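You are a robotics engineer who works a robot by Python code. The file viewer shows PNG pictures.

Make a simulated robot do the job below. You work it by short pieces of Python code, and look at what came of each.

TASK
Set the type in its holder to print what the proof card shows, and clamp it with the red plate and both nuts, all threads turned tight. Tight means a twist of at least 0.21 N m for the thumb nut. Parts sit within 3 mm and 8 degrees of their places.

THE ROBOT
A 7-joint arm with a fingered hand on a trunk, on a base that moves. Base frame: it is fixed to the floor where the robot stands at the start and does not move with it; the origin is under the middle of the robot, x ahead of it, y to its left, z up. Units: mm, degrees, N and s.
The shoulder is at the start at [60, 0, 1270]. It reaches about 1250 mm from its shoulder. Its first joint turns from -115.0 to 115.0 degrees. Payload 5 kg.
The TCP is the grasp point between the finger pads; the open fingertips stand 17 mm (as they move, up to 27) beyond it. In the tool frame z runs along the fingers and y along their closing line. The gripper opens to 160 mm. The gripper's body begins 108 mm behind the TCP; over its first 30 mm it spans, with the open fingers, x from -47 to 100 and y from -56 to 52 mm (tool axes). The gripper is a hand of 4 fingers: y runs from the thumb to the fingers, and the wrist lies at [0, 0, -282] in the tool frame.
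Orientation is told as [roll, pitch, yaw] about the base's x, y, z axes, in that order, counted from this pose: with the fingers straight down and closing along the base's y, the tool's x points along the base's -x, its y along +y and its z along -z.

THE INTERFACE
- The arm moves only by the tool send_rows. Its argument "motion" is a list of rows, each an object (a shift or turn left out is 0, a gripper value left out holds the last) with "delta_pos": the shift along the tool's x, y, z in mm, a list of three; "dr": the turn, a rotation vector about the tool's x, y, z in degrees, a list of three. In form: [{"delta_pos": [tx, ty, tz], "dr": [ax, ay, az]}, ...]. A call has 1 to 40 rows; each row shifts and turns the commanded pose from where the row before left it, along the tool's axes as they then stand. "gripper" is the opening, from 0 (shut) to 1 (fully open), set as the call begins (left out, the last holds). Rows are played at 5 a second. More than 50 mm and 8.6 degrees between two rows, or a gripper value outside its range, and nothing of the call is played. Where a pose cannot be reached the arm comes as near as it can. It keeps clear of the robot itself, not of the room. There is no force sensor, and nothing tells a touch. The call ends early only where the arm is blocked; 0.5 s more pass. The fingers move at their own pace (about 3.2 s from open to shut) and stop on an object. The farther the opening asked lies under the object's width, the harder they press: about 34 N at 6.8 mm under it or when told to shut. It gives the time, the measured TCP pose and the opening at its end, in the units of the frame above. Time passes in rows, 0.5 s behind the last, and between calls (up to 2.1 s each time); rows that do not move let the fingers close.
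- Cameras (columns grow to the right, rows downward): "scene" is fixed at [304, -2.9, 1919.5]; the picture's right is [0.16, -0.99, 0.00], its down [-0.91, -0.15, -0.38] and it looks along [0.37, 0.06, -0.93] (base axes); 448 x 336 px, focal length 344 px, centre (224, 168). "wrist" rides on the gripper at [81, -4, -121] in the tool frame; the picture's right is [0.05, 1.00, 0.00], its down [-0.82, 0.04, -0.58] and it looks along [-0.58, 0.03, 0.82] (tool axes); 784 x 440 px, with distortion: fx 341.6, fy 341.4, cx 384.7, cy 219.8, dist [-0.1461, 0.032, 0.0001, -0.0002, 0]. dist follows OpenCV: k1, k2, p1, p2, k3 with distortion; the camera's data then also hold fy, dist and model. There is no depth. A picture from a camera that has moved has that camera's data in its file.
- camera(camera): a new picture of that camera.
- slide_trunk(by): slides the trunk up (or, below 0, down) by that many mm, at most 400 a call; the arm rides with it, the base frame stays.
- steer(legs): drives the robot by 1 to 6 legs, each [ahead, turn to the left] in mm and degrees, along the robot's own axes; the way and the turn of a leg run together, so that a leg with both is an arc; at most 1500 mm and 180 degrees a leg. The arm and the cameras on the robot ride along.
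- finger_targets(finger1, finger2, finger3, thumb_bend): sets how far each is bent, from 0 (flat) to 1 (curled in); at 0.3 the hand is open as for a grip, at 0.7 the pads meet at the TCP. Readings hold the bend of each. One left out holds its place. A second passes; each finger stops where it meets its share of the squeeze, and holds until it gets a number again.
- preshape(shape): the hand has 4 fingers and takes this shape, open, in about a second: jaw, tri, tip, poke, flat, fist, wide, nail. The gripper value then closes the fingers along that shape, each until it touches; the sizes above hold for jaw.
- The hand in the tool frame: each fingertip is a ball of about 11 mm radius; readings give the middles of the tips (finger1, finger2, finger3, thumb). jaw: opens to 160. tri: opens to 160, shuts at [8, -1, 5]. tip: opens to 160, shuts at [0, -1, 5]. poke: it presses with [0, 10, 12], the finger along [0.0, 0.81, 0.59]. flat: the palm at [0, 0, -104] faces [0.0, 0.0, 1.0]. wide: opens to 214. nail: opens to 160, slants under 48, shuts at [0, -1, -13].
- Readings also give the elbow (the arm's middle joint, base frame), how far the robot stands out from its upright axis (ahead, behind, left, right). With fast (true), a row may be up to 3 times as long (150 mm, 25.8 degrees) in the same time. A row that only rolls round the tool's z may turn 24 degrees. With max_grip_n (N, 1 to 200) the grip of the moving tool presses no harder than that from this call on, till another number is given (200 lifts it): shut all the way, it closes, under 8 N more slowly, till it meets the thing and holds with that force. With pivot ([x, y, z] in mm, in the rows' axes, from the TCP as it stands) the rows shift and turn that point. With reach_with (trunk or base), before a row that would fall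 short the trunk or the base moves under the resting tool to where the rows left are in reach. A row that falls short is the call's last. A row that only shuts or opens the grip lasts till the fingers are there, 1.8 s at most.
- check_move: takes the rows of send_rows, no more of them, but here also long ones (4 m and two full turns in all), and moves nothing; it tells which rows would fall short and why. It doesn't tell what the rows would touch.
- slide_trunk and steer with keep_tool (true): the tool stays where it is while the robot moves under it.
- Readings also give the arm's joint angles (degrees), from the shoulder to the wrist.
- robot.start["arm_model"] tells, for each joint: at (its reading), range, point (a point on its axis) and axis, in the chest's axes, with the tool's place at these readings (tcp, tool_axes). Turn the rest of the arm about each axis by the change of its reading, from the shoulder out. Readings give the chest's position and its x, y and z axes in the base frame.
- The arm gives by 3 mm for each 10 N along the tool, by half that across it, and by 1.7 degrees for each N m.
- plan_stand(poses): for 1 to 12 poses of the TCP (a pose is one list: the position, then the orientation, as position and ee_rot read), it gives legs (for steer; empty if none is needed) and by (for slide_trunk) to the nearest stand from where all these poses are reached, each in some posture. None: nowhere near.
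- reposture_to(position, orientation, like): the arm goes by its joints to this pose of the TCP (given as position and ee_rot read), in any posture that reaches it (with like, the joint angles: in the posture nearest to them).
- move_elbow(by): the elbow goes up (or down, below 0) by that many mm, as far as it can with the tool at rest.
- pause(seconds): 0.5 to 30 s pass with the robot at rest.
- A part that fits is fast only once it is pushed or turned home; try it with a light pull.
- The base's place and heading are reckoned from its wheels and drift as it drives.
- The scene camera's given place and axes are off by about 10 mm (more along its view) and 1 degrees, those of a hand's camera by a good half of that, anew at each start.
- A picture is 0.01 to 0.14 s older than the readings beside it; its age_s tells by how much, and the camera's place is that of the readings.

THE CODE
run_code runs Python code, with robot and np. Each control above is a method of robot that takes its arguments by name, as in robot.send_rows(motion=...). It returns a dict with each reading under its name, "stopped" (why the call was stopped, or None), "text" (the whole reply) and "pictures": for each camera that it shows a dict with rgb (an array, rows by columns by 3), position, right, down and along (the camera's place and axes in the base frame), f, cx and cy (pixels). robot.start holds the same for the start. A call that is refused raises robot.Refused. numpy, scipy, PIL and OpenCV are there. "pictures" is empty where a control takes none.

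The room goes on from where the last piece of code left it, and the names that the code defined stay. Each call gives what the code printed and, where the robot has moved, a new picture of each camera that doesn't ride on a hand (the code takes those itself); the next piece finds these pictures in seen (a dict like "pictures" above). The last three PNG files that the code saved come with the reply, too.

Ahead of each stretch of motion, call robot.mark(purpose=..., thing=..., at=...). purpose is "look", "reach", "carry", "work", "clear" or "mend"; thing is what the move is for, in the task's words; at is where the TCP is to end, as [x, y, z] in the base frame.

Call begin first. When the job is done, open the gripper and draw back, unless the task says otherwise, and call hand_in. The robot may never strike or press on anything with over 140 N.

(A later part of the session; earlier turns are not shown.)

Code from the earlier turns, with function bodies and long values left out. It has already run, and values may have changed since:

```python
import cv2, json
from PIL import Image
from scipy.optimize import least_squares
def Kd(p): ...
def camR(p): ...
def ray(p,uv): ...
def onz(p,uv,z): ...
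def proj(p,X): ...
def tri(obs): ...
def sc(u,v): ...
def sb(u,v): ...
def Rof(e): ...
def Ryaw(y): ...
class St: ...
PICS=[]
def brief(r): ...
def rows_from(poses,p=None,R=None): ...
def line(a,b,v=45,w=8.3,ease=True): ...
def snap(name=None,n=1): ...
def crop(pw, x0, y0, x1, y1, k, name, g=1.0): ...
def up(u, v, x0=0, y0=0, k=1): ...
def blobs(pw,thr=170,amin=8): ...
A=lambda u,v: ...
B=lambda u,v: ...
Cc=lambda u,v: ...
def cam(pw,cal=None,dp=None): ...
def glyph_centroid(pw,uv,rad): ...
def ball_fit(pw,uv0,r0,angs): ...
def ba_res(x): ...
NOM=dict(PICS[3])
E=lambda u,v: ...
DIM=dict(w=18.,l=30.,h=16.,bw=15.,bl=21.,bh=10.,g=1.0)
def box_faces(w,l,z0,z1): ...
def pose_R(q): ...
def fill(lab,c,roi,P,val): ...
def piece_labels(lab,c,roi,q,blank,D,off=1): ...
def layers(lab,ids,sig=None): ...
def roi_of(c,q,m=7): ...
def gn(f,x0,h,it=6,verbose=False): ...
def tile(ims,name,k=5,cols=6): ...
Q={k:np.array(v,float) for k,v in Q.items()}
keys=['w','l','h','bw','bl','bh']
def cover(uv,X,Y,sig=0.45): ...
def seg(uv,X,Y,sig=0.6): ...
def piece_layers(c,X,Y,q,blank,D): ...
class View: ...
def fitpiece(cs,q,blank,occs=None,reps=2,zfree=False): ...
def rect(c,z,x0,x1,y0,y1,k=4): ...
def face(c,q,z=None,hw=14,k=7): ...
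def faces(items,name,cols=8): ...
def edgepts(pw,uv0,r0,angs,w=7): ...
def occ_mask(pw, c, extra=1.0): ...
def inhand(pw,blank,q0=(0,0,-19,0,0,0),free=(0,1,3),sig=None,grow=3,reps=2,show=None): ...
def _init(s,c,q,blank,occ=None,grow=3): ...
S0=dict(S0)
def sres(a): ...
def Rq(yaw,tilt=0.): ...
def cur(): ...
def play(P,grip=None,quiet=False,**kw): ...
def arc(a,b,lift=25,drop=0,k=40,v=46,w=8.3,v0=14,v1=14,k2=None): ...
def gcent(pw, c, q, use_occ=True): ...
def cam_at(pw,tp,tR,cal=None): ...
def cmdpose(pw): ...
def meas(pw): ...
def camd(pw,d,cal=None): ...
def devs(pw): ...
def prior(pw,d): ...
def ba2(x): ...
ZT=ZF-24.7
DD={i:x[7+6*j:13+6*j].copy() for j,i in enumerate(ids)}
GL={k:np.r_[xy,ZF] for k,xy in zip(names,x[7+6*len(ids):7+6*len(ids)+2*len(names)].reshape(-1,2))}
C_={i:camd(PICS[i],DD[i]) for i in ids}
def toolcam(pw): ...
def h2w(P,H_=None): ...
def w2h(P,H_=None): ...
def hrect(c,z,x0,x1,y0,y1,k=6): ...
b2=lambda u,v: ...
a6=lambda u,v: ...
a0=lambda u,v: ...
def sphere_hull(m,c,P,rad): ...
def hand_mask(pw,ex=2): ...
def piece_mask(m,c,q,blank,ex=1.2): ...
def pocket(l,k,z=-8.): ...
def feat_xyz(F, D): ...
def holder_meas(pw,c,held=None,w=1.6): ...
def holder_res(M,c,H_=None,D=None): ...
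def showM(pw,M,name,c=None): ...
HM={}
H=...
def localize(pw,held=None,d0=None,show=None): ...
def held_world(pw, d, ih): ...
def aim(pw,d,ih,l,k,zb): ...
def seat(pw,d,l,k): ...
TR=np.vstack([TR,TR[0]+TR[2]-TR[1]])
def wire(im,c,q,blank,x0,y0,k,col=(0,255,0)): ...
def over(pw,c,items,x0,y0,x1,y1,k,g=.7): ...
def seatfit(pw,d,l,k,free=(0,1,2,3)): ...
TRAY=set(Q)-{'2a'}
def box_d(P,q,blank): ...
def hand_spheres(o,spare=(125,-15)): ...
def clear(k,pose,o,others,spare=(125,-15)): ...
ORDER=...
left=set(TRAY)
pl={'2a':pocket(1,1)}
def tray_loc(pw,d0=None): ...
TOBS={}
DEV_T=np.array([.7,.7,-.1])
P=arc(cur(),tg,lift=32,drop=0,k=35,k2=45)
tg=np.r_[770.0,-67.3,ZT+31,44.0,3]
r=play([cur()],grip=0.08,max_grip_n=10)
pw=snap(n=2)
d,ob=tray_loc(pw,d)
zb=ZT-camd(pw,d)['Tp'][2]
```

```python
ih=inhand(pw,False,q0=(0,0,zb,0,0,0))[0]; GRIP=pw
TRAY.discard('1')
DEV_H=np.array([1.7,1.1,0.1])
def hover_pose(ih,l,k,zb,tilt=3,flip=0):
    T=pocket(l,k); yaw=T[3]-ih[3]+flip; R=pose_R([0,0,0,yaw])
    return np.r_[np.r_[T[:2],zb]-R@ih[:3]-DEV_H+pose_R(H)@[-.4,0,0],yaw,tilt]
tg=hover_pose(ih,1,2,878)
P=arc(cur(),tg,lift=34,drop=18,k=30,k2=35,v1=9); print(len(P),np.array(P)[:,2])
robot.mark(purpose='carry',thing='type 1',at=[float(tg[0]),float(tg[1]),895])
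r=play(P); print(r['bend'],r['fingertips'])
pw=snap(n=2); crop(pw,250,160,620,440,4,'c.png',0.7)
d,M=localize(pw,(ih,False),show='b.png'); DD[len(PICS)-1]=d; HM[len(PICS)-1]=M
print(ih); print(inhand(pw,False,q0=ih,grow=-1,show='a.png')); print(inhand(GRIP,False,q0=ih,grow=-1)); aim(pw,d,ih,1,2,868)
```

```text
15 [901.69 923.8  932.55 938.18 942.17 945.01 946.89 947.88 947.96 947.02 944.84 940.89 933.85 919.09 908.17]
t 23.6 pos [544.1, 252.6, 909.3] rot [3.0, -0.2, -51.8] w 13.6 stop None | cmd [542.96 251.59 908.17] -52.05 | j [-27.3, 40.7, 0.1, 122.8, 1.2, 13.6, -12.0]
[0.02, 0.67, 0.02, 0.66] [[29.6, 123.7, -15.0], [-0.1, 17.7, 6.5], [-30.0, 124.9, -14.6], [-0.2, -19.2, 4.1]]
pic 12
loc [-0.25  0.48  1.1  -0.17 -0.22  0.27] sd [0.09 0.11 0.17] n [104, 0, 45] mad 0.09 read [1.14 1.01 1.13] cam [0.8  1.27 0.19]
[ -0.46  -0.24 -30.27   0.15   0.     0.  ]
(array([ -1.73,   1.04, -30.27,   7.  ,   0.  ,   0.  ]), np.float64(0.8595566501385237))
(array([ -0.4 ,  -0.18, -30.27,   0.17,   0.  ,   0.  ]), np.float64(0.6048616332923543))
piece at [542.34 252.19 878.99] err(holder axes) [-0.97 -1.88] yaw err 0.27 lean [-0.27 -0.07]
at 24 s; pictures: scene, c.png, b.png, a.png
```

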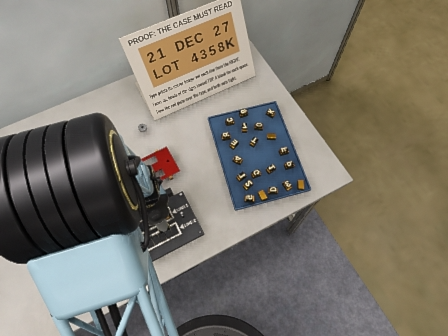

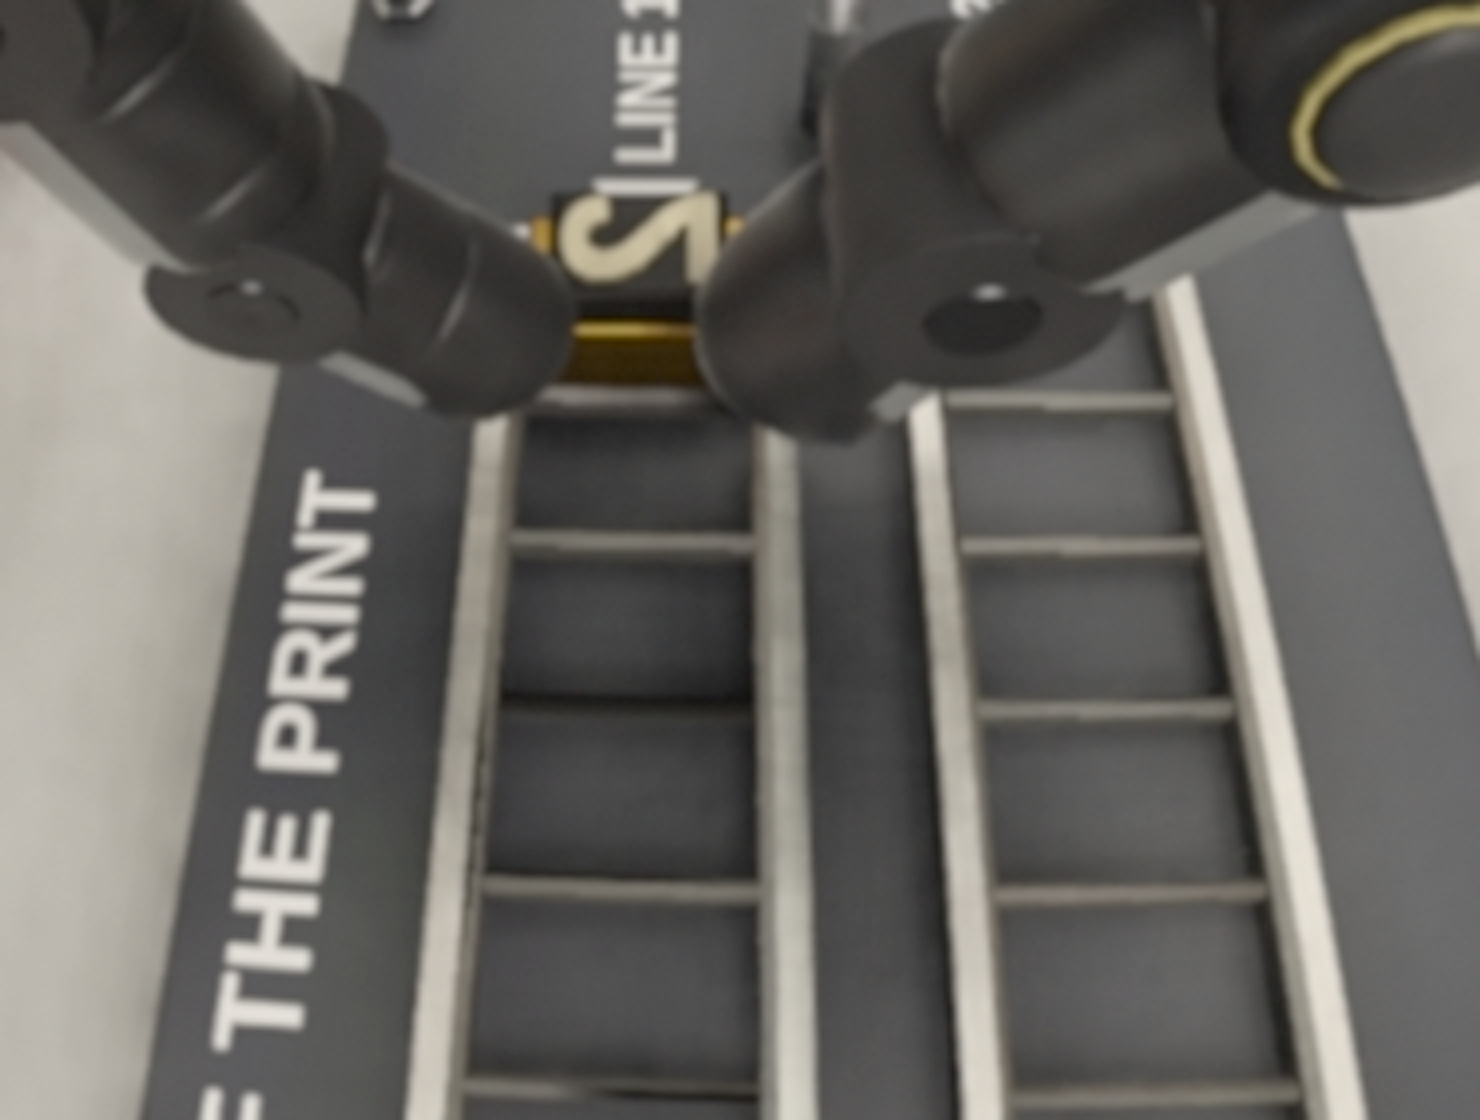

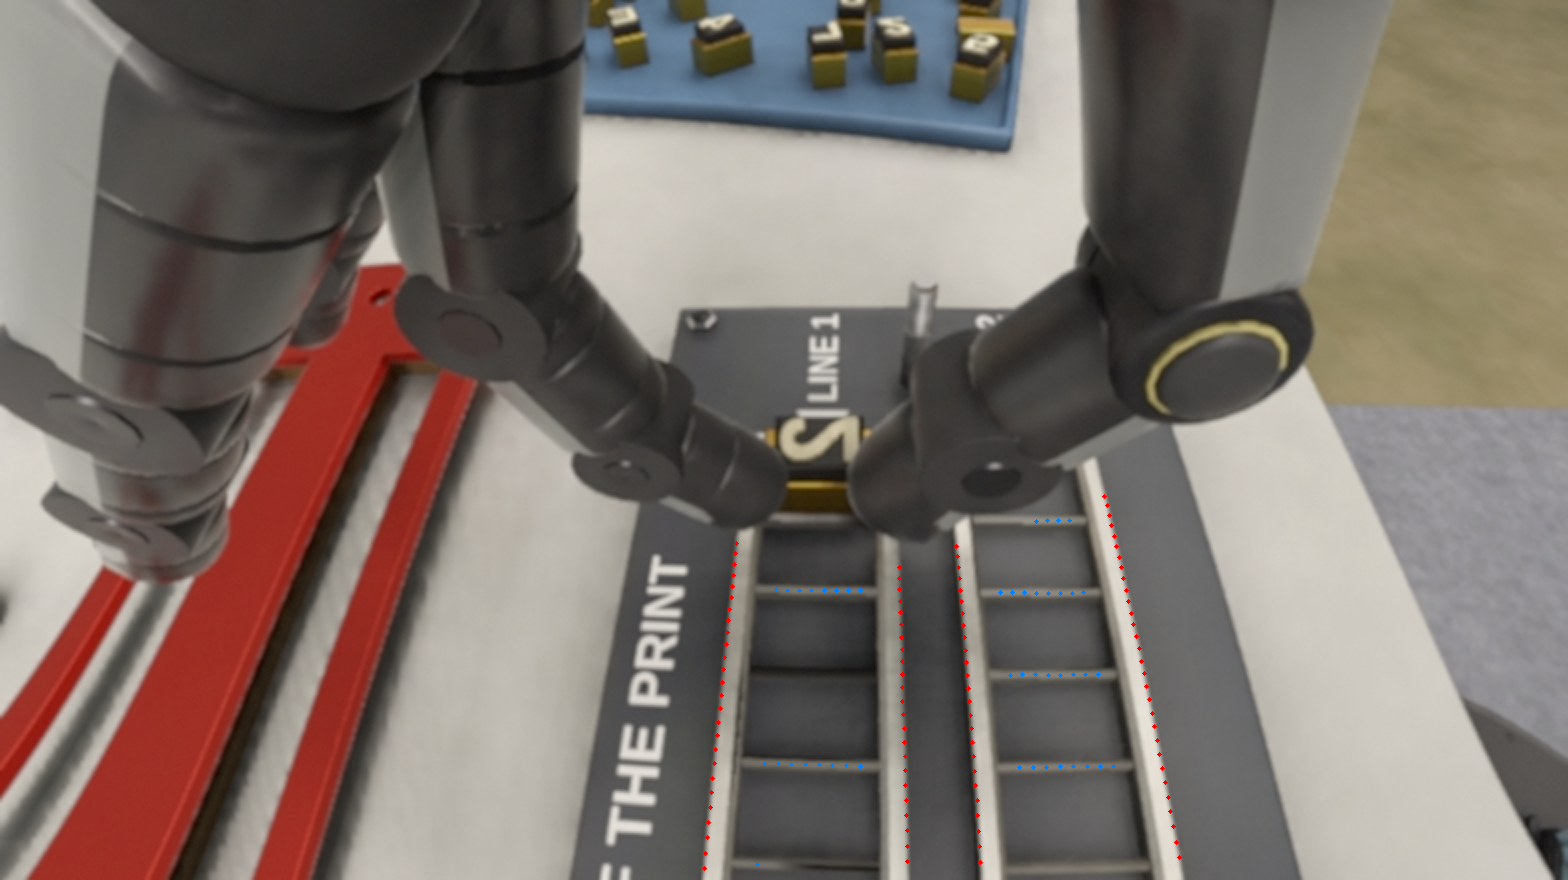

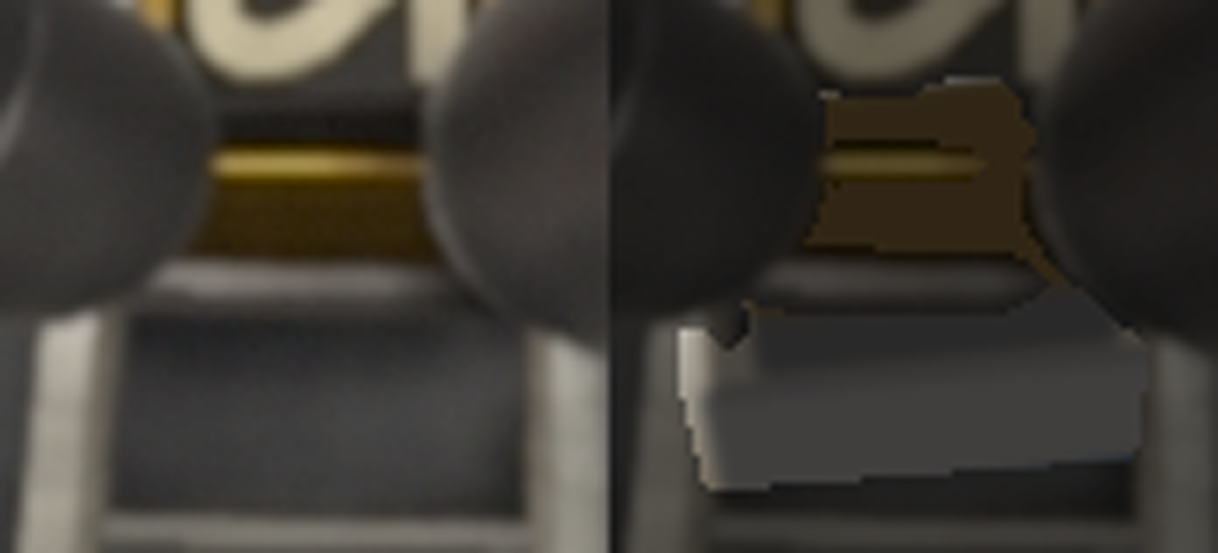

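```python
TRAY.add('1')
sp=robot.camera(camera='scene')['pictures']['scene']
Image.fromarray(np.hstack([cv2.resize(im[120:220,215:315],None,fx=8,fy=8,interpolation=cv2.INTER_CUBIC) for im in(S0['rgb'],sp['rgb'])])).save('a.png')
pw=PICS[11]; c=toolcam(pw)
im=over(pw,c,[(ih,False)],345,195,475,295,11,0.5)
for j,rad in((1,10),(3,12.5)):
    X=Rq(0,3)@pw['tips'][j]; u=np.array([783,439])-proj(c,X)[0]; cv2.circle(im,tuple(int(t) for t in (u-[345,195]+.5)*11),int(rad*341.5/np.linalg.norm(X-c['position'])*11),(255,0,0),1); print(X)
Image.fromarray(im).save('b.png')
pw=PICS[12]; im=over(pw,c,[],345,195,475,295,11,0.5)
for j,rad in((1,10),(3,12.5)):
    X=Rq(0,3)@pw['tips'][j]; u=np.array([783,439])-proj(c,X)[0]; cv2.circle(im,tuple(int(t) for t in (u-[345,195]+.5)*11),int(rad*341.5/np.linalg.norm(X-c['position'])*11),(255,0,0),1); print(X)
Image.fromarray(im).save('c.png')
```

```text
[ 0.3  18.8  -5.32]
[  0.3 -22.8  -4.5]
[ 0.1  18.02 -5.56]
[  0.2  -18.96  -5.1 ]
at 24 s; pictures: a.png, b.png, c.png
```

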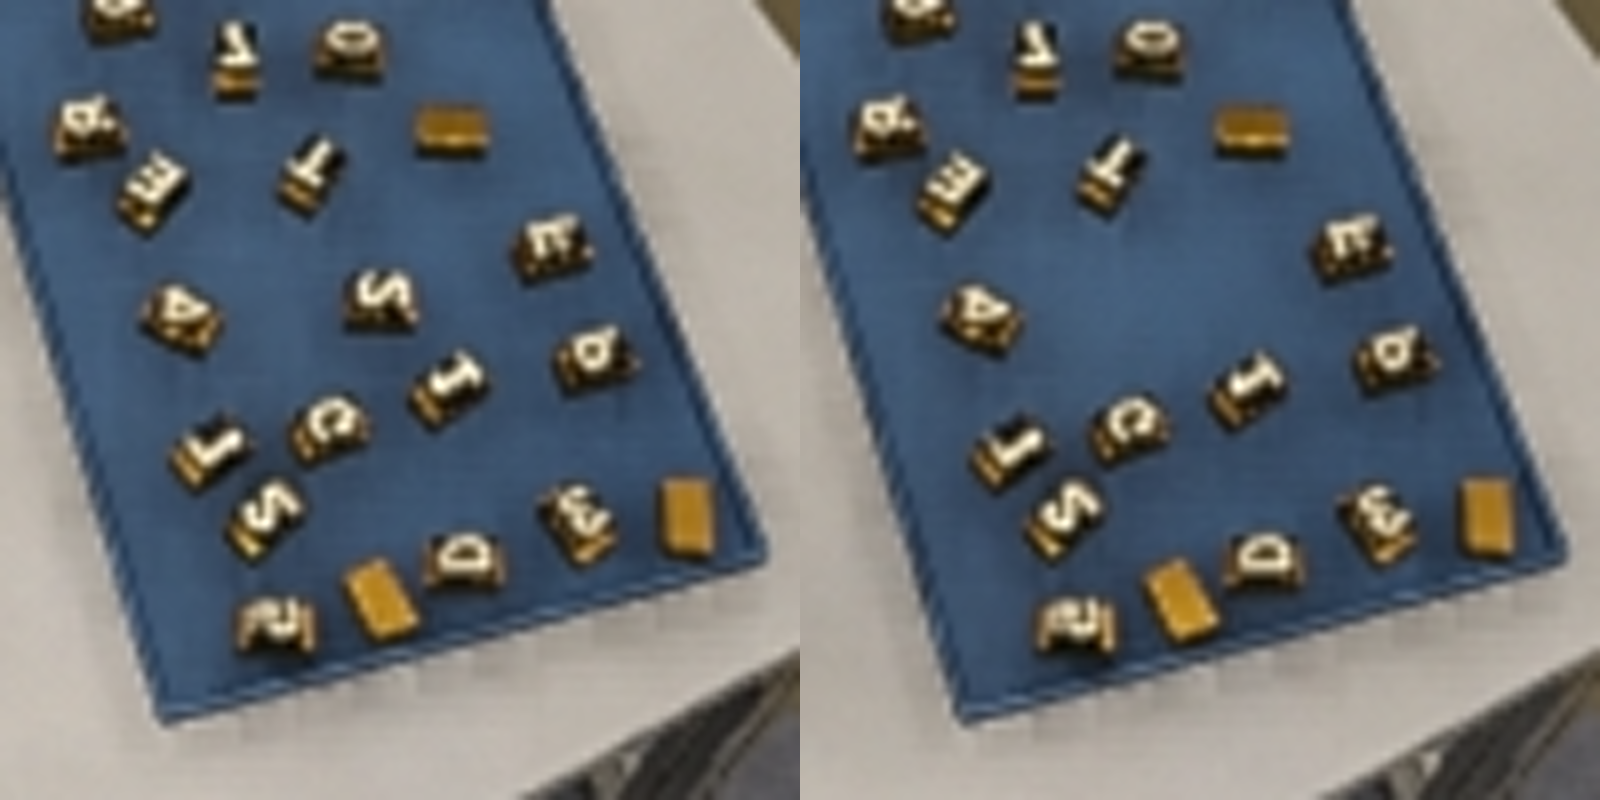

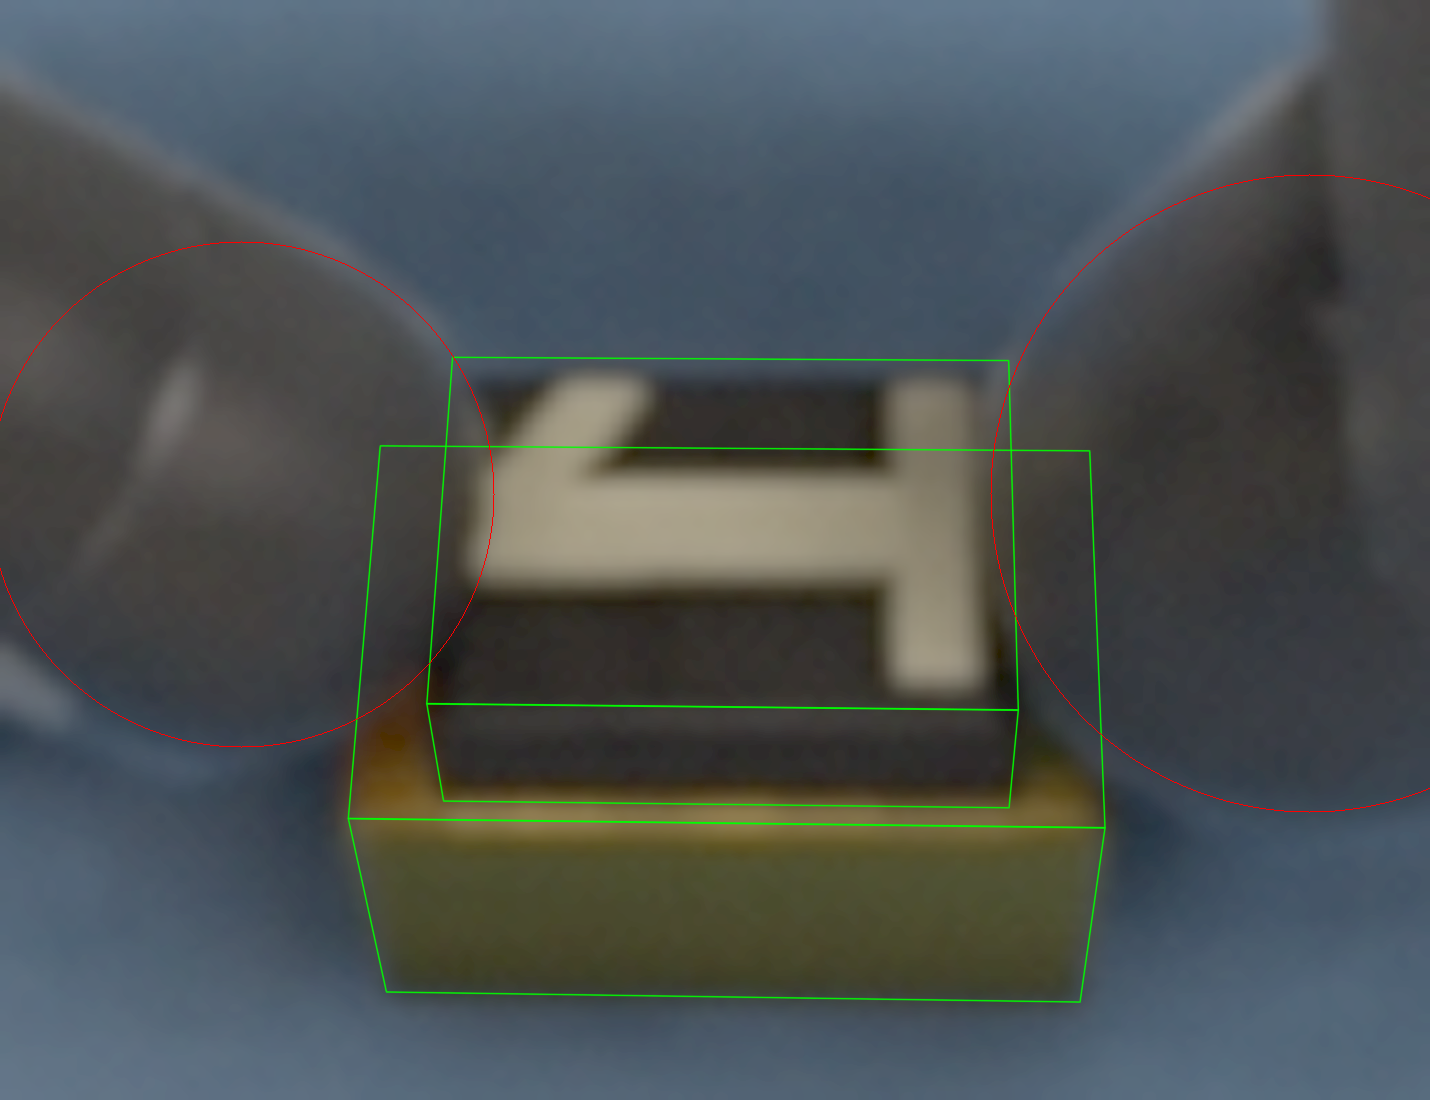

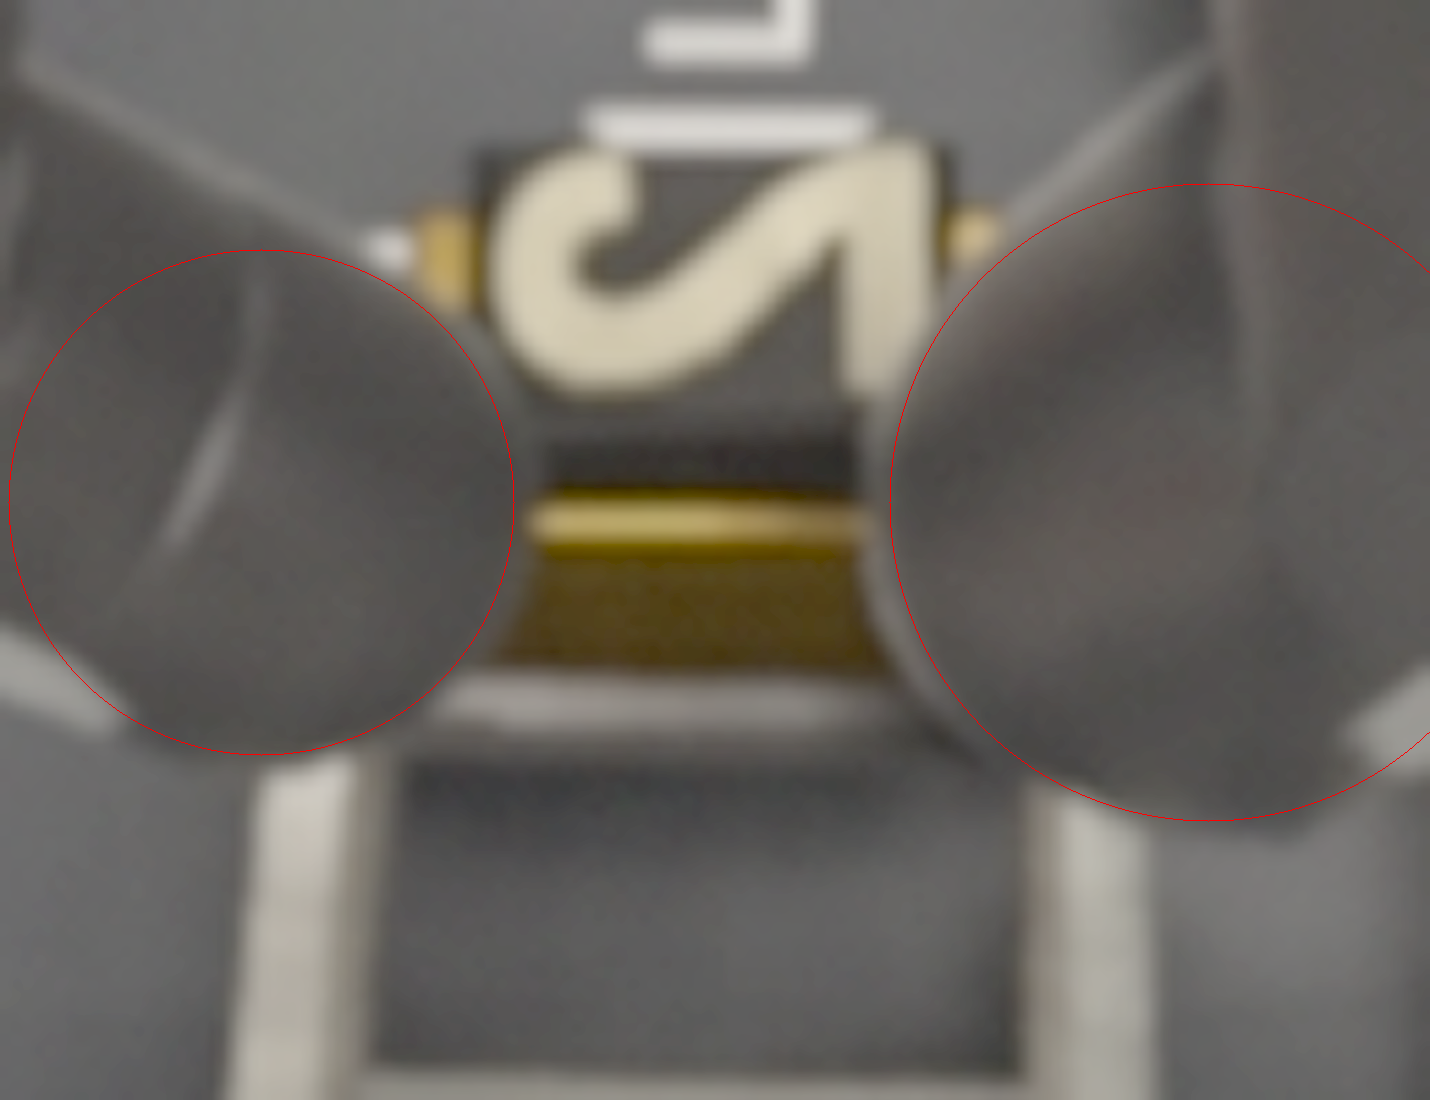

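```python
for i,nm in((6,'a.png'),(5,'b.png')):
    pw=PICS[i]; im=over(pw,None,[],230,150,640,290,4,0.5)
    for x_ in range(0,1640,100): cv2.line(im,(x_,0),(x_,8),(255,0,0),1)
    Image.fromarray(im).save(nm)
# refit piece sizes on the close pictures
V=[(View(C_[4],Q['2a'],False),'2a'),(View(C_[5],Q['1'],False),'1'),(View(C_[5],Q['G'],False),'G'),(View(C_[5],Q['P'],False),'P'),(View(C_[5],Q['T'],False),'T'),(View(C_[5],Q['b3'],True),'b3'),(View(C_[5],Q['7'],False),'7')]
c10=camd(PICS[10],DD[10]); V+=[(View(c10,Q[k],k[0]=='b'),k) for k in('P','b2','D','2b','T','1')]
def f(a):
    D=dict(DIM); D.update(zip(keys,a[:6])); P=a[7:].reshape(-1,3)
    return np.concatenate([v.res([*P[j][:2],a[6],P[j][2]],D) for j,(v,k) in enumerate(V)])
a0=np.r_[[DIM[k] for k in keys],ZT,np.concatenate([Q[k][[0,1,3]] for v,k in V])]; a0[5]=6.8
a,r_,J=gn(f,a0,np.r_[[.1]*7,[.1,.1,.3]*len(V)],it=3); print(a[:7],r_.std()); print((a[7:]-a0[7:]).reshape(-1,3))
```

```text
[ 16.49  27.54  16.04  15.47  21.32   6.16 864.93] 1.0015159948580035
[[ -4.42  -0.43   0.  ]
 [ -2.77   2.05   0.08]
 [ -1.01  -1.15   0.03]
 [ -4.35   5.82   0.31]
 [ -8.96  -2.96   0.64]
 [-11.76   0.98   0.07]
 [-12.84  -5.72   0.33]
 [ -3.86  -0.37  -0.06]
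 [  2.23  -4.8    0.29]
 [  1.74  -3.15  -0.51]
 [  1.01  -7.1    0.16]
 [ -7.21  -7.16   0.86]
 [ -2.3   -3.33  -0.09]]
at 24 s; pictures: a.png, b.png
```

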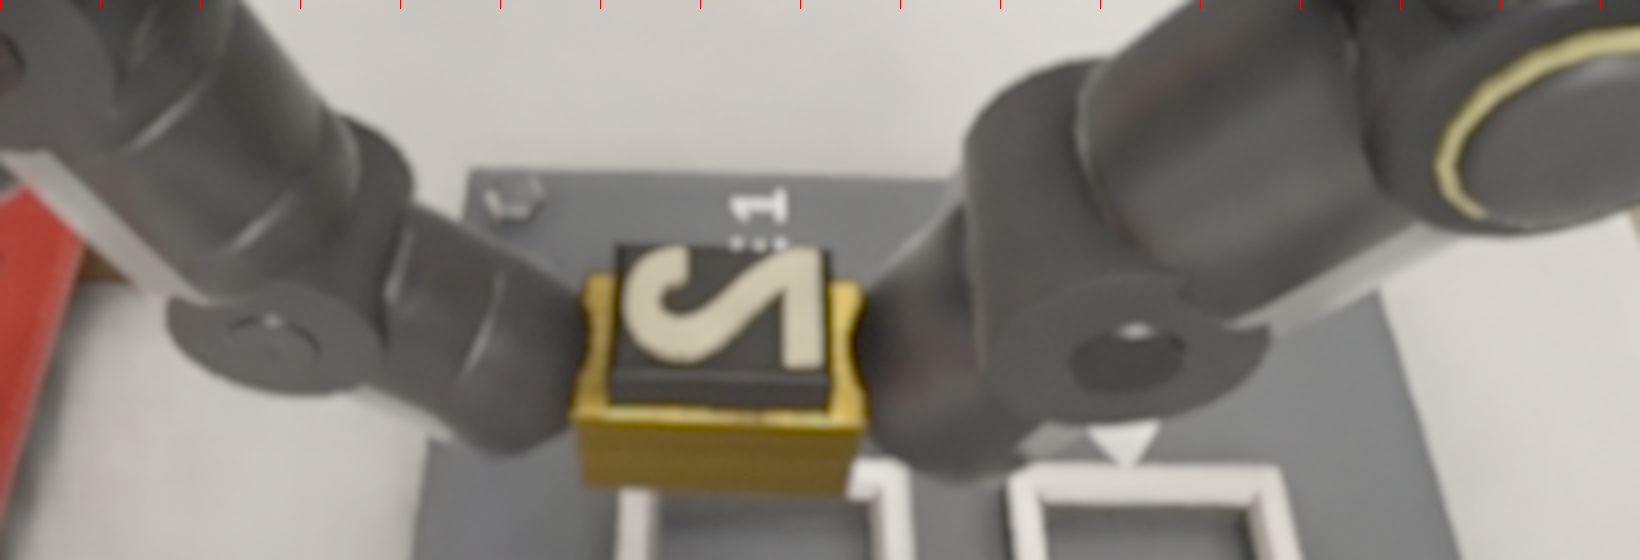

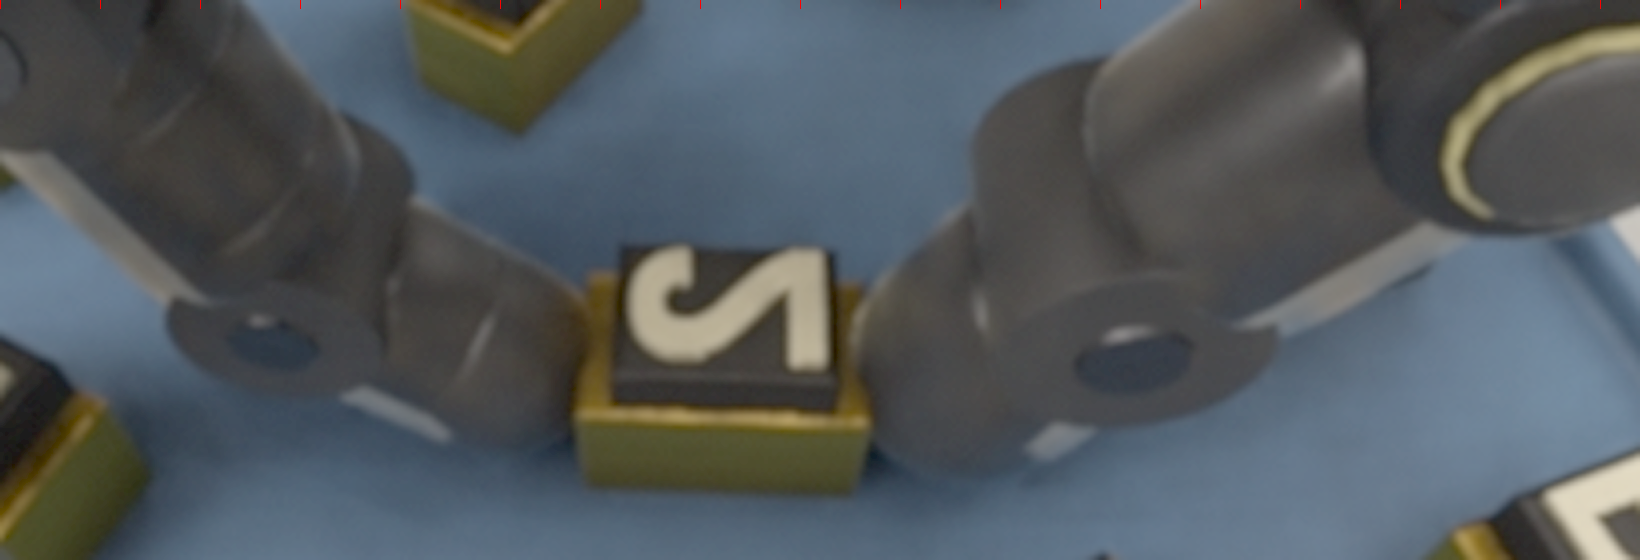

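```python
C_[10]=c10
pv={'2a':(2,3,4),'1':(3,4,5,10),'G':(2,3,5),'P':(2,3,5,10),'T':(3,5,10),'b3':(2,3,5),'7':(3,5,10),'b2':(2,10),'2b':(2,10),'O':(3,5,10)}
kk=list(pv); V=[(View(C_[i],Q[k],k[0]=='b'),j) for j,k in enumerate(kk) for i in pv[k]]
def f(a):
    D=dict(DIM); D.update(zip(keys,a[:6])); P=a[7:].reshape(-1,3)
    return np.concatenate([v.res([*P[j][:2],a[6],P[j][2]],D) for v,j in V])
a0=np.r_[[DIM[k] for k in keys],ZT,np.concatenate([Q[k][[0,1,3]] for k in kk])]; a0[5]=6.8; a0[2]=17
a,r_,J=gn(f,a0,np.r_[[.1]*7,[.1,.1,.3]*len(kk)],it=2); print(a[:7],r_.std()); print((a[7:]-a0[7:]).reshape(-1,3).T)
cn=cam_at(NOM,np.zeros(3),np.eye(3)); U=lambda u,v: up(u,v,230,150,4)
def capsule(upper,lower,y0,y1):
    R_=np.vstack([ray(cn,[U(*p_) for p_ in upper]),ray(cn,[U(*p_) for p_ in lower])])
    def f(a):
        A_=np.array([0,y0,a[0]]); B_=np.array([0,y1,a[1]]); dd=(B_-A_)/np.linalg.norm(B_-A_); n=np.cross(R_,dd); n/=np.linalg.norm(n,axis=1)[:,None]
        return np.r_[np.abs(n@(A_-cn['position']))-a[2]]
    return f
for nm,u_,l_,y0,y1,z0,z1 in [('f dist',[(415,205),(560,278)],[(350,402),(455,448)],22,41,6,-13),('t dist',[(965,208),(880,275)],[(1090,435),(1010,470)],-26,-37,4,-14),('f mid',[(235,0),(330,110)],[(0,165),(165,300)],41,55,-13,-50),('t mid',[(1110,55),(1195,0)],[(1275,335),(1480,238)],-37,-61,-16,-51)]:
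    so=least_squares(capsule(u_,l_,y0,y1),[z0,z1,11]); print(nm,(y0,y1),so.x,'slope',np.degrees(np.arctan2(so.x[0]-so.x[1],abs(y1-y0))),so.fun)
for xx in (8,9,10,11,12,13):
    o=[]
    for uv in [(273,340),(168,315),(385,365),(1128,358),(1272,342),(985,345)]:
        v=ray(cn,U(*uv))[0]; o.append((cn['position']+v*(xx-cn['position'][0])/v[0])[1:])
    print(xx,np.array(o).ravel())
```

```text
[ 17.62  29.53  17.06  16.45  22.85   6.47 855.63] 0.9356330575464604
[[-0.09  0.23  0.07  0.23  0.44 -0.44  0.53 -0.13  0.05 -0.39]
 [-0.03  0.1   0.12 -0.17 -0.09 -0.02  0.17 -0.49 -0.1  -0.01]
 [-0.05  0.17  0.06  0.15  0.62 -0.    0.17  0.28  0.01  0.34]]
f dist (22, 41) [ 7.38 -8.85 10.63] slope 40.50086214277435 [-0.05  0.05 -0.1   0.1 ]
t dist (-26, -37) [  2.79 -14.16  12.71] slope 57.020895139447795 [ 0.2  -0.21  0.33 -0.33]
f mid (41, 55) [ -9.9  -41.75  11.85] slope 66.27240800249751 [ 0.11 -0.11  0.1  -0.1 ]
t mid (-37, -61) [-20.26 -49.96  14.44] slope 51.062222239851785 [-0.  0. -0.  0.]
8 [ 43.56  -8.31  53.15 -11.95  33.06  -4.59 -38.62 -10.91 -51.53 -14.47 -24.59 -12.29]
9 [ 42.97  -9.88  52.42 -13.47  32.61  -6.22 -38.04 -12.44 -50.77 -15.95 -24.21 -13.81]
10 [ 42.38 -11.46  51.69 -14.99  32.17  -7.84 -37.46 -13.98 -50.01 -17.43 -23.83 -15.32]
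11 [ 41.78 -13.03  50.96 -16.51  31.72  -9.47 -36.88 -15.51 -49.25 -18.92 -23.46 -16.84]
12 [ 41.19 -14.6   50.23 -18.03  31.28 -11.1  -36.31 -17.05 -48.49 -20.4  -23.08 -18.35]
13 [ 40.59 -16.17  49.49 -19.55  30.84 -12.72 -35.73 -18.59 -47.73 -21.89 -22.7  -19.87]
at 24 s; pictures: none, as the robot has not moved
```

```python
DIM.update(w=17.62,l=29.53,h=17.06,bw=16.45,bl=22.85,bh=6.47); ZT=855.65
for j,k in enumerate(kk): Q[k]=np.r_[a[7+3*j:9+3*j],ZT,a[9+3*j]]
for k in Q: Q[k][2]=ZT
Q['E'],e,_=fitpiece([c10],Q['E'],False); Q['R'],e2,_=fitpiece([c10],Q['R'],False); Q['C'],e3,_=fitpiece([c10,C_[2]],Q['C'],False); print(Q['E'],e,Q['R'],e2,Q['C'],e3)
faces([(k,c10,Q[k]) for k in('E','R','C','8')],'a.png',4)
def box_d(P,q,blank):
    L=(P-q[:3])@pose_R(q); out=[]
    for w,l,z0,z1 in [(18,30,0,17)]+([] if blank else [(16.5,23,17,24.2)]):
        e=np.maximum(np.abs(L-[0,0,(z0+z1)/2])-[w/2,l/2,(z1-z0)/2],0); out.append(np.linalg.norm(e,axis=1))
    return np.min(out,0)
def hand_spheres(o,spare=(125,-15)):
    S=[]
    def chain(pts,rs):
        for a,b,ra,rb in zip(pts[:-1],pts[1:],rs[:-1],rs[1:]):
            for t in np.linspace(0,1,9): S.append(np.r_[a+(b-a)*t,ra+(rb-ra)*t])
    f=np.array([0,o/2+10.2,6.5]); t=np.array([0,-o/2-12.4,3.8]); th=np.radians(40.5+(o-27)*.25)
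    j=f+27*np.array([0,np.cos(th),-np.sin(th)])
    chain([f,j,j+[0,14,-32]],[10.6,11.5,12]); chain([t,t+[0,-11.3,-18.4],t+[0,-35,-54]],[12.7,13.8,14.5])
    for x_ in(30,-30): chain([np.array([x_,spare[0],spare[1]]),np.array([x_,85,-55])],[10.6,12])
    return np.array(S)
RIM=np.vstack([np.linspace(TR[i],TR[(i+1)%4],200) for i in range(4)]); RIM[:,2]=858
def clear(pose,o,others,spare=(125,-15)):
    S=hand_spheres(o,spare); P=S[:,:3]@Rq(pose[3],pose[4]).T+pose[:3]
    res=sorted((round(float((box_d(P,q,n[0]=='b')-S[:,3]).min()),1),n) for n,q in others.items())[:3]
    res.append((round(float((np.linalg.norm(P[:,None]-RIM[None],axis=2)-S[:,3:4]-3).min()),1),'rim'))
    return sorted(res)
def grip_pose(q,flip=0,tilt=3,dx=0,dy=0,h=20.8):
    yaw=q[3]+flip; return np.r_[q[:3]+pose_R([0,0,0,yaw])@[dx,dy,h],yaw,tilt]
for n in sorted(TRAY-set('GPFR')):
    oth={m:Q[m] for m in TRAY if m!=n}
    print(n,round((Q[n][3]+180)%360-180),clear(grip_pose(Q[n]),35,oth)[:3],'spare',clear(grip_pose(Q[n]),27,oth,(113,-5))[0],'| flip',clear(grip_pose(Q[n],180),35,oth)[:3])
for zb in(870,871,872,873):
    pk=pocket(2,5); pk[2]=zb; p1=pocket(1,5); p1[2]=zb
    print(zb,[clear(grip_pose(pk),o,{'x':pocket(1,5)})[0][0] for o in(27,32,35)],[clear(grip_pose(p1),o,{'x':pocket(2,5)})[0][0] for o in(27,32,35)])
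```

```text
[840.07  69.01 855.65 240.91] 1.1219431565006124 [862.57  99.71 855.65  30.78] 5.208082212163075 [925.64  98.85 855.65 205.53] 1.0717103256735372
1 44 [(-5.5, 'G'), (2.6, 'P'), (7.5, '5')] spare (-3.9, 'G') | flip [(-6.7, 'G'), (3.8, 'P'), (17.6, 'F')]
2b 51 [(-7.3, 'G'), (9.4, '5'), (16.2, 'L')] spare (-6.0, 'G') | flip [(-5.3, 'G'), (7.1, '5'), (13.5, 'P')]
3 -49 [(-2.6, 'rim'), (10.9, 'b1'), (11.5, '1')] spare (-1.6, 'rim') | flip [(0.0, 'rim'), (11.8, '1'), (13.0, 'b1')]
4 164 [(7.9, '1'), (16.4, 'G'), (16.7, 'D')] spare (-3.1, '1') | flip [(16.3, 'G'), (18.1, 'L'), (19.4, 'rim')]
5 10 [(-7.1, 'b2'), (1.4, 'rim'), (16.0, 'D')] spare (-4.0, 'b2') | flip [(-4.6, 'b2'), (4.0, 'rim'), (7.6, '3')]
7 101 [(-1.5, '8'), (7.5, '4'), (13.6, 'T')] spare (-2.8, '4') | flip [(-0.9, '8'), (13.3, 'T'), (17.8, 'E')]
8 33 [(-1.5, 'C'), (7.5, 'rim'), (27.8, 'R')] spare (-0.1, 'C') | flip [(-2.7, 'C'), (10.0, 'rim'), (19.8, 'K')]
C -154 [(1.9, '8'), (10.5, '7'), (18.1, 'O')] spare (2.9, '8') | flip [(0.4, '8'), (8.2, '7'), (23.1, 'rim')]
D -169 [(-12.6, 'b2'), (-3.0, '3'), (8.5, 'rim')] spare (-10.3, 'b2') | flip [(-9.5, 'b2'), (-3.8, '3'), (5.9, 'rim')]
E -119 [(7.8, 'O'), (8.7, '7'), (9.8, '8')] spare (-3.1, 'O') | flip [(8.9, '7'), (15.1, 'R'), (20.0, '4')]
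K 155 [(9.0, 'rim'), (41.2, '8'), (50.4, 'O')] spare (11.0, 'rim') | flip [(5.9, 'rim'), (32.7, '8'), (49.0, 'O')]
L -133 [(-1.3, 'G'), (8.7, 'rim'), (13.9, '1')] spare (-1.6, '1') | flip [(-3.6, 'G'), (11.6, 'rim'), (18.6, '2b')]
O 7 [(-7.0, '7'), (12.1, 'R'), (12.3, 'C')] spare (-5.1, '7') | flip [(-8.3, '7'), (16.2, 'b3'), (28.8, 'rim')]
T 66 [(5.8, 'O'), (7.5, 'L'), (13.5, 'b3')] spare (-1.2, 'L') | flip [(5.5, 'O'), (8.3, 'K'), (15.1, 'b3')]
b1 98 [(1.8, 'rim'), (17.6, 'P'), (22.8, '3')] spare (0.1, 'rim') | flip [(0.3, 'rim'), (10.1, 'F'), (17.9, 'P')]
b2 125 [(1.8, '2b'), (2.5, 'rim'), (12.0, 'G')] spare (0.5, 'rim') | flip [(1.1, 'rim'), (3.3, '2b'), (11.6, 'G')]
b3 5 [(7.5, 'E'), (9.3, 'T'), (13.7, 'C')] spare (-1.2, 'E') | flip [(7.8, 'T'), (13.5, 'O'), (22.3, 'rim')]
870 [0.8, -0.3, -1.2] [0.5, -1.5, -2.8]
871 [1.6, 0.3, -0.5] [1.1, -1.0, -2.2]
872 [2.4, 1.0, 0.3] [1.7, -0.4, -1.5]
873 [3.1, 1.8, 1.1] [2.3, 0.3, -1.0]
at 24 s; pictures: a.png
```

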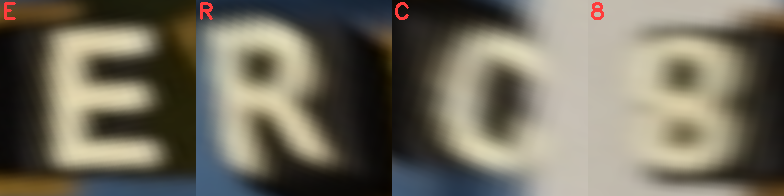

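```python
Q['R']=np.array([865.,103,ZT,25])
OPEN=34.
def plan_grip(n,flip=0,tilts=(3,),verbose=False,need=0.8,dxs=(0,)):
    oth={m:Q[m] for m in TRAY if m!=n}; best=None
    for tilt in tilts:
        s_,c_=np.sin(np.radians(tilt)),np.cos(np.radians(tilt))
        hf,ht=24*s_-6.3*c_,-26*s_-3.8*c_
        for hc in(15.5,16.5):
            h=hc-max(hf,ht)
            for dx in dxs:
                for dy in np.arange(-14,14.1,.5):
                    c=clear(grip_pose(Q[n],flip,tilt,dx,dy,h),OPEN,oth)[0]
                    cost=max(0,need-c[0])*10+(abs(dy)*.3 if abs(dy)<=1 else 2+abs(dy)*.3)+abs(tilt-3)*.15+(hc-15.5)*.3+abs(dx)*.5
                    if best is None or cost<best[0]: best=(round(cost,2),tilt,round(h,1),dx,dy,c)
    return best
TRAY0=set(TRAY)
ORDER=[('1',1,2),('b2',1,3),('D',1,4),('E',1,5),('C',1,6),('b3',1,7),('2b',1,8),('7',1,9),('L',2,1),('O',2,2),('T',2,3),('b1',2,4),('4',2,5),('3',2,6),('5',2,7),('8',2,8),('K',2,9)]
for n,l,k in ORDER:
    print(n,plan_grip(n,0,(0,3,6),dxs=(-2,0,2)), plan_grip(n,180,(0,3,6)) if n[0]=='b' else ''); TRAY.discard(n)
TRAY=set(TRAY0)
oth={m:Q[m] for m in TRAY if m!='1'}
for h in(26,27,28,29,30): print(h,[clear(grip_pose(Q['1'],0,3,0,dy,h),OPEN,oth)[:2] for dy in(0,-2,-10)])
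```

```text
1 (np.float64(9.15), 3, np.float64(21.5), 2, np.float64(-9.5), (0.5, 'P')) 
b2 (np.float64(0.0), 3, np.float64(20.5), 0, np.float64(0.0), (1.9, '2b')) (np.float64(0.15), 3, np.float64(20.5), 0, np.float64(-0.5), (0.9, 'rim'))
D (np.float64(3.8), 3, np.float64(20.5), 0, np.float64(-6.0), (0.8, '3')) 
E (np.float64(0.0), 3, np.float64(20.5), 0, np.float64(0.0), (7.5, 'O')) 
C (np.float64(0.0), 3, np.float64(20.5), 0, np.float64(0.0), (1.9, '8')) 
b3 (np.float64(0.0), 3, np.float64(20.5), 0, np.float64(0.0), (9.3, 'T')) (np.float64(0.0), 3, np.float64(20.5), 0, np.float64(0.0), (8.0, 'T'))
2b (np.float64(7.95), 0, np.float64(20.3), -2, np.float64(14.0), (0.9, 'G')) 
7 (np.float64(2.6), 3, np.float64(21.5), -2, np.float64(1.0), (0.7, '8')) 
L (np.float64(1.15), 3, np.float64(20.5), -2, np.float64(-0.5), (0.8, 'G')) 
O (np.float64(0.0), 3, np.float64(20.5), 0, np.float64(0.0), (9.6, 'R')) 
T (np.float64(0.0), 3, np.float64(20.5), 0, np.float64(0.0), (21.4, '4')) 
b1 (np.float64(0.0), 3, np.float64(20.5), 0, np.float64(0.0), (1.3, 'rim')) (np.float64(0.45), 3, np.float64(21.5), 0, np.float64(-0.5), (0.9, 'rim'))
4 (np.float64(0.0), 3, np.float64(20.5), 0, np.float64(0.0), (16.5, 'G')) 
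3 (np.float64(4.7), 3, np.float64(21.5), 0, np.float64(8.0), (0.8, 'rim')) 
5 (np.float64(0.0), 3, np.float64(20.5), 0, np.float64(0.0), (1.3, 'rim')) 
8 (np.float64(0.0), 3, np.float64(20.5), 0, np.float64(0.0), (7.5, 'rim')) 
K (np.float64(0.0), 3, np.float64(20.5), 0, np.float64(0.0), (9.1, 'rim')) 
26 [[(-2.0, 'G'), (5.2, 'P')], [(-0.6, 'G'), (4.0, 'P')], [(0.1, 'P'), (4.6, 'G')]]
27 [[(-1.3, 'G'), (5.7, 'P')], [(-0.0, 'G'), (4.5, 'P')], [(0.4, 'P'), (5.3, 'G')]]
28 [[(-0.5, 'G'), (6.1, 'P')], [(0.7, 'G'), (5.0, 'P')], [(0.8, 'P'), (6.0, 'G')]]
29 [[(0.1, 'G'), (6.7, 'P')], [(1.4, 'G'), (5.4, 'P')], [(1.2, 'P'), (6.8, 'G')]]
30 [[(0.8, 'G'), (7.1, 'P')], [(2.2, 'G'), (5.9, 'P')], [(1.7, 'P'), (7.5, 'G')]]
at 24 s; pictures: none, as the robot has not moved
```

```python
DEV_T=np.array([.9,.5,0.1])
def tcmd(pose,dev=None):
    p_=np.array(pose,float); p_[:3]-=DEV_T if dev is None else dev[:3]; return p_
def unwrap(y,lo=-172): return (y-lo)%360+lo
robot.mark(purpose='mend',thing='type 1',at=[770,-67,884])
P=arc(cur(),tcmd(grip_pose(Q['1'],0,3,0,0,42)),lift=16,drop=10,k=35,k2=35)
r=play(P,grip=29.5/160)
pw=snap(n=2); crop(pw,200,120,620,360,4,'c.png',0.7)
d,ob=tray_loc(pw); DD[len(PICS)-1]=d; TOBS[len(PICS)-1]=ob
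q,e,_=fitpiece([camd(pw,d)],Q['1'],False,[occ_mask(pw,None)]); print(q,e,Q['1'])
```

```text
t 26.8 pos [770.5, -67.8, 899.2] rot [3.0, 0.1, 44.1] w 29.6 stop None | cmd [768.77 -67.62 897.55] 44.3 | j [25.3, 57.4, 28.1, 91.8, -33.4, 41.9, -116.3]
pic 13
tray loc [ 2.06  0.81  0.36 -0.02 -0.   -0.1 ] {'7': 0.2, 'O': 0.2, '5': 0.2, 'P': 0.3, 'T': 0.1, '2b': 0.2, 'C': 1.7, '1': 1.8} read [ 1.73 -0.18  1.65]
[769.36 -66.67 855.65  44.03] 0.7417619123602266 [769.67 -67.12 855.65  44.3 ]
at 27 s; pictures: scene, c.png
```

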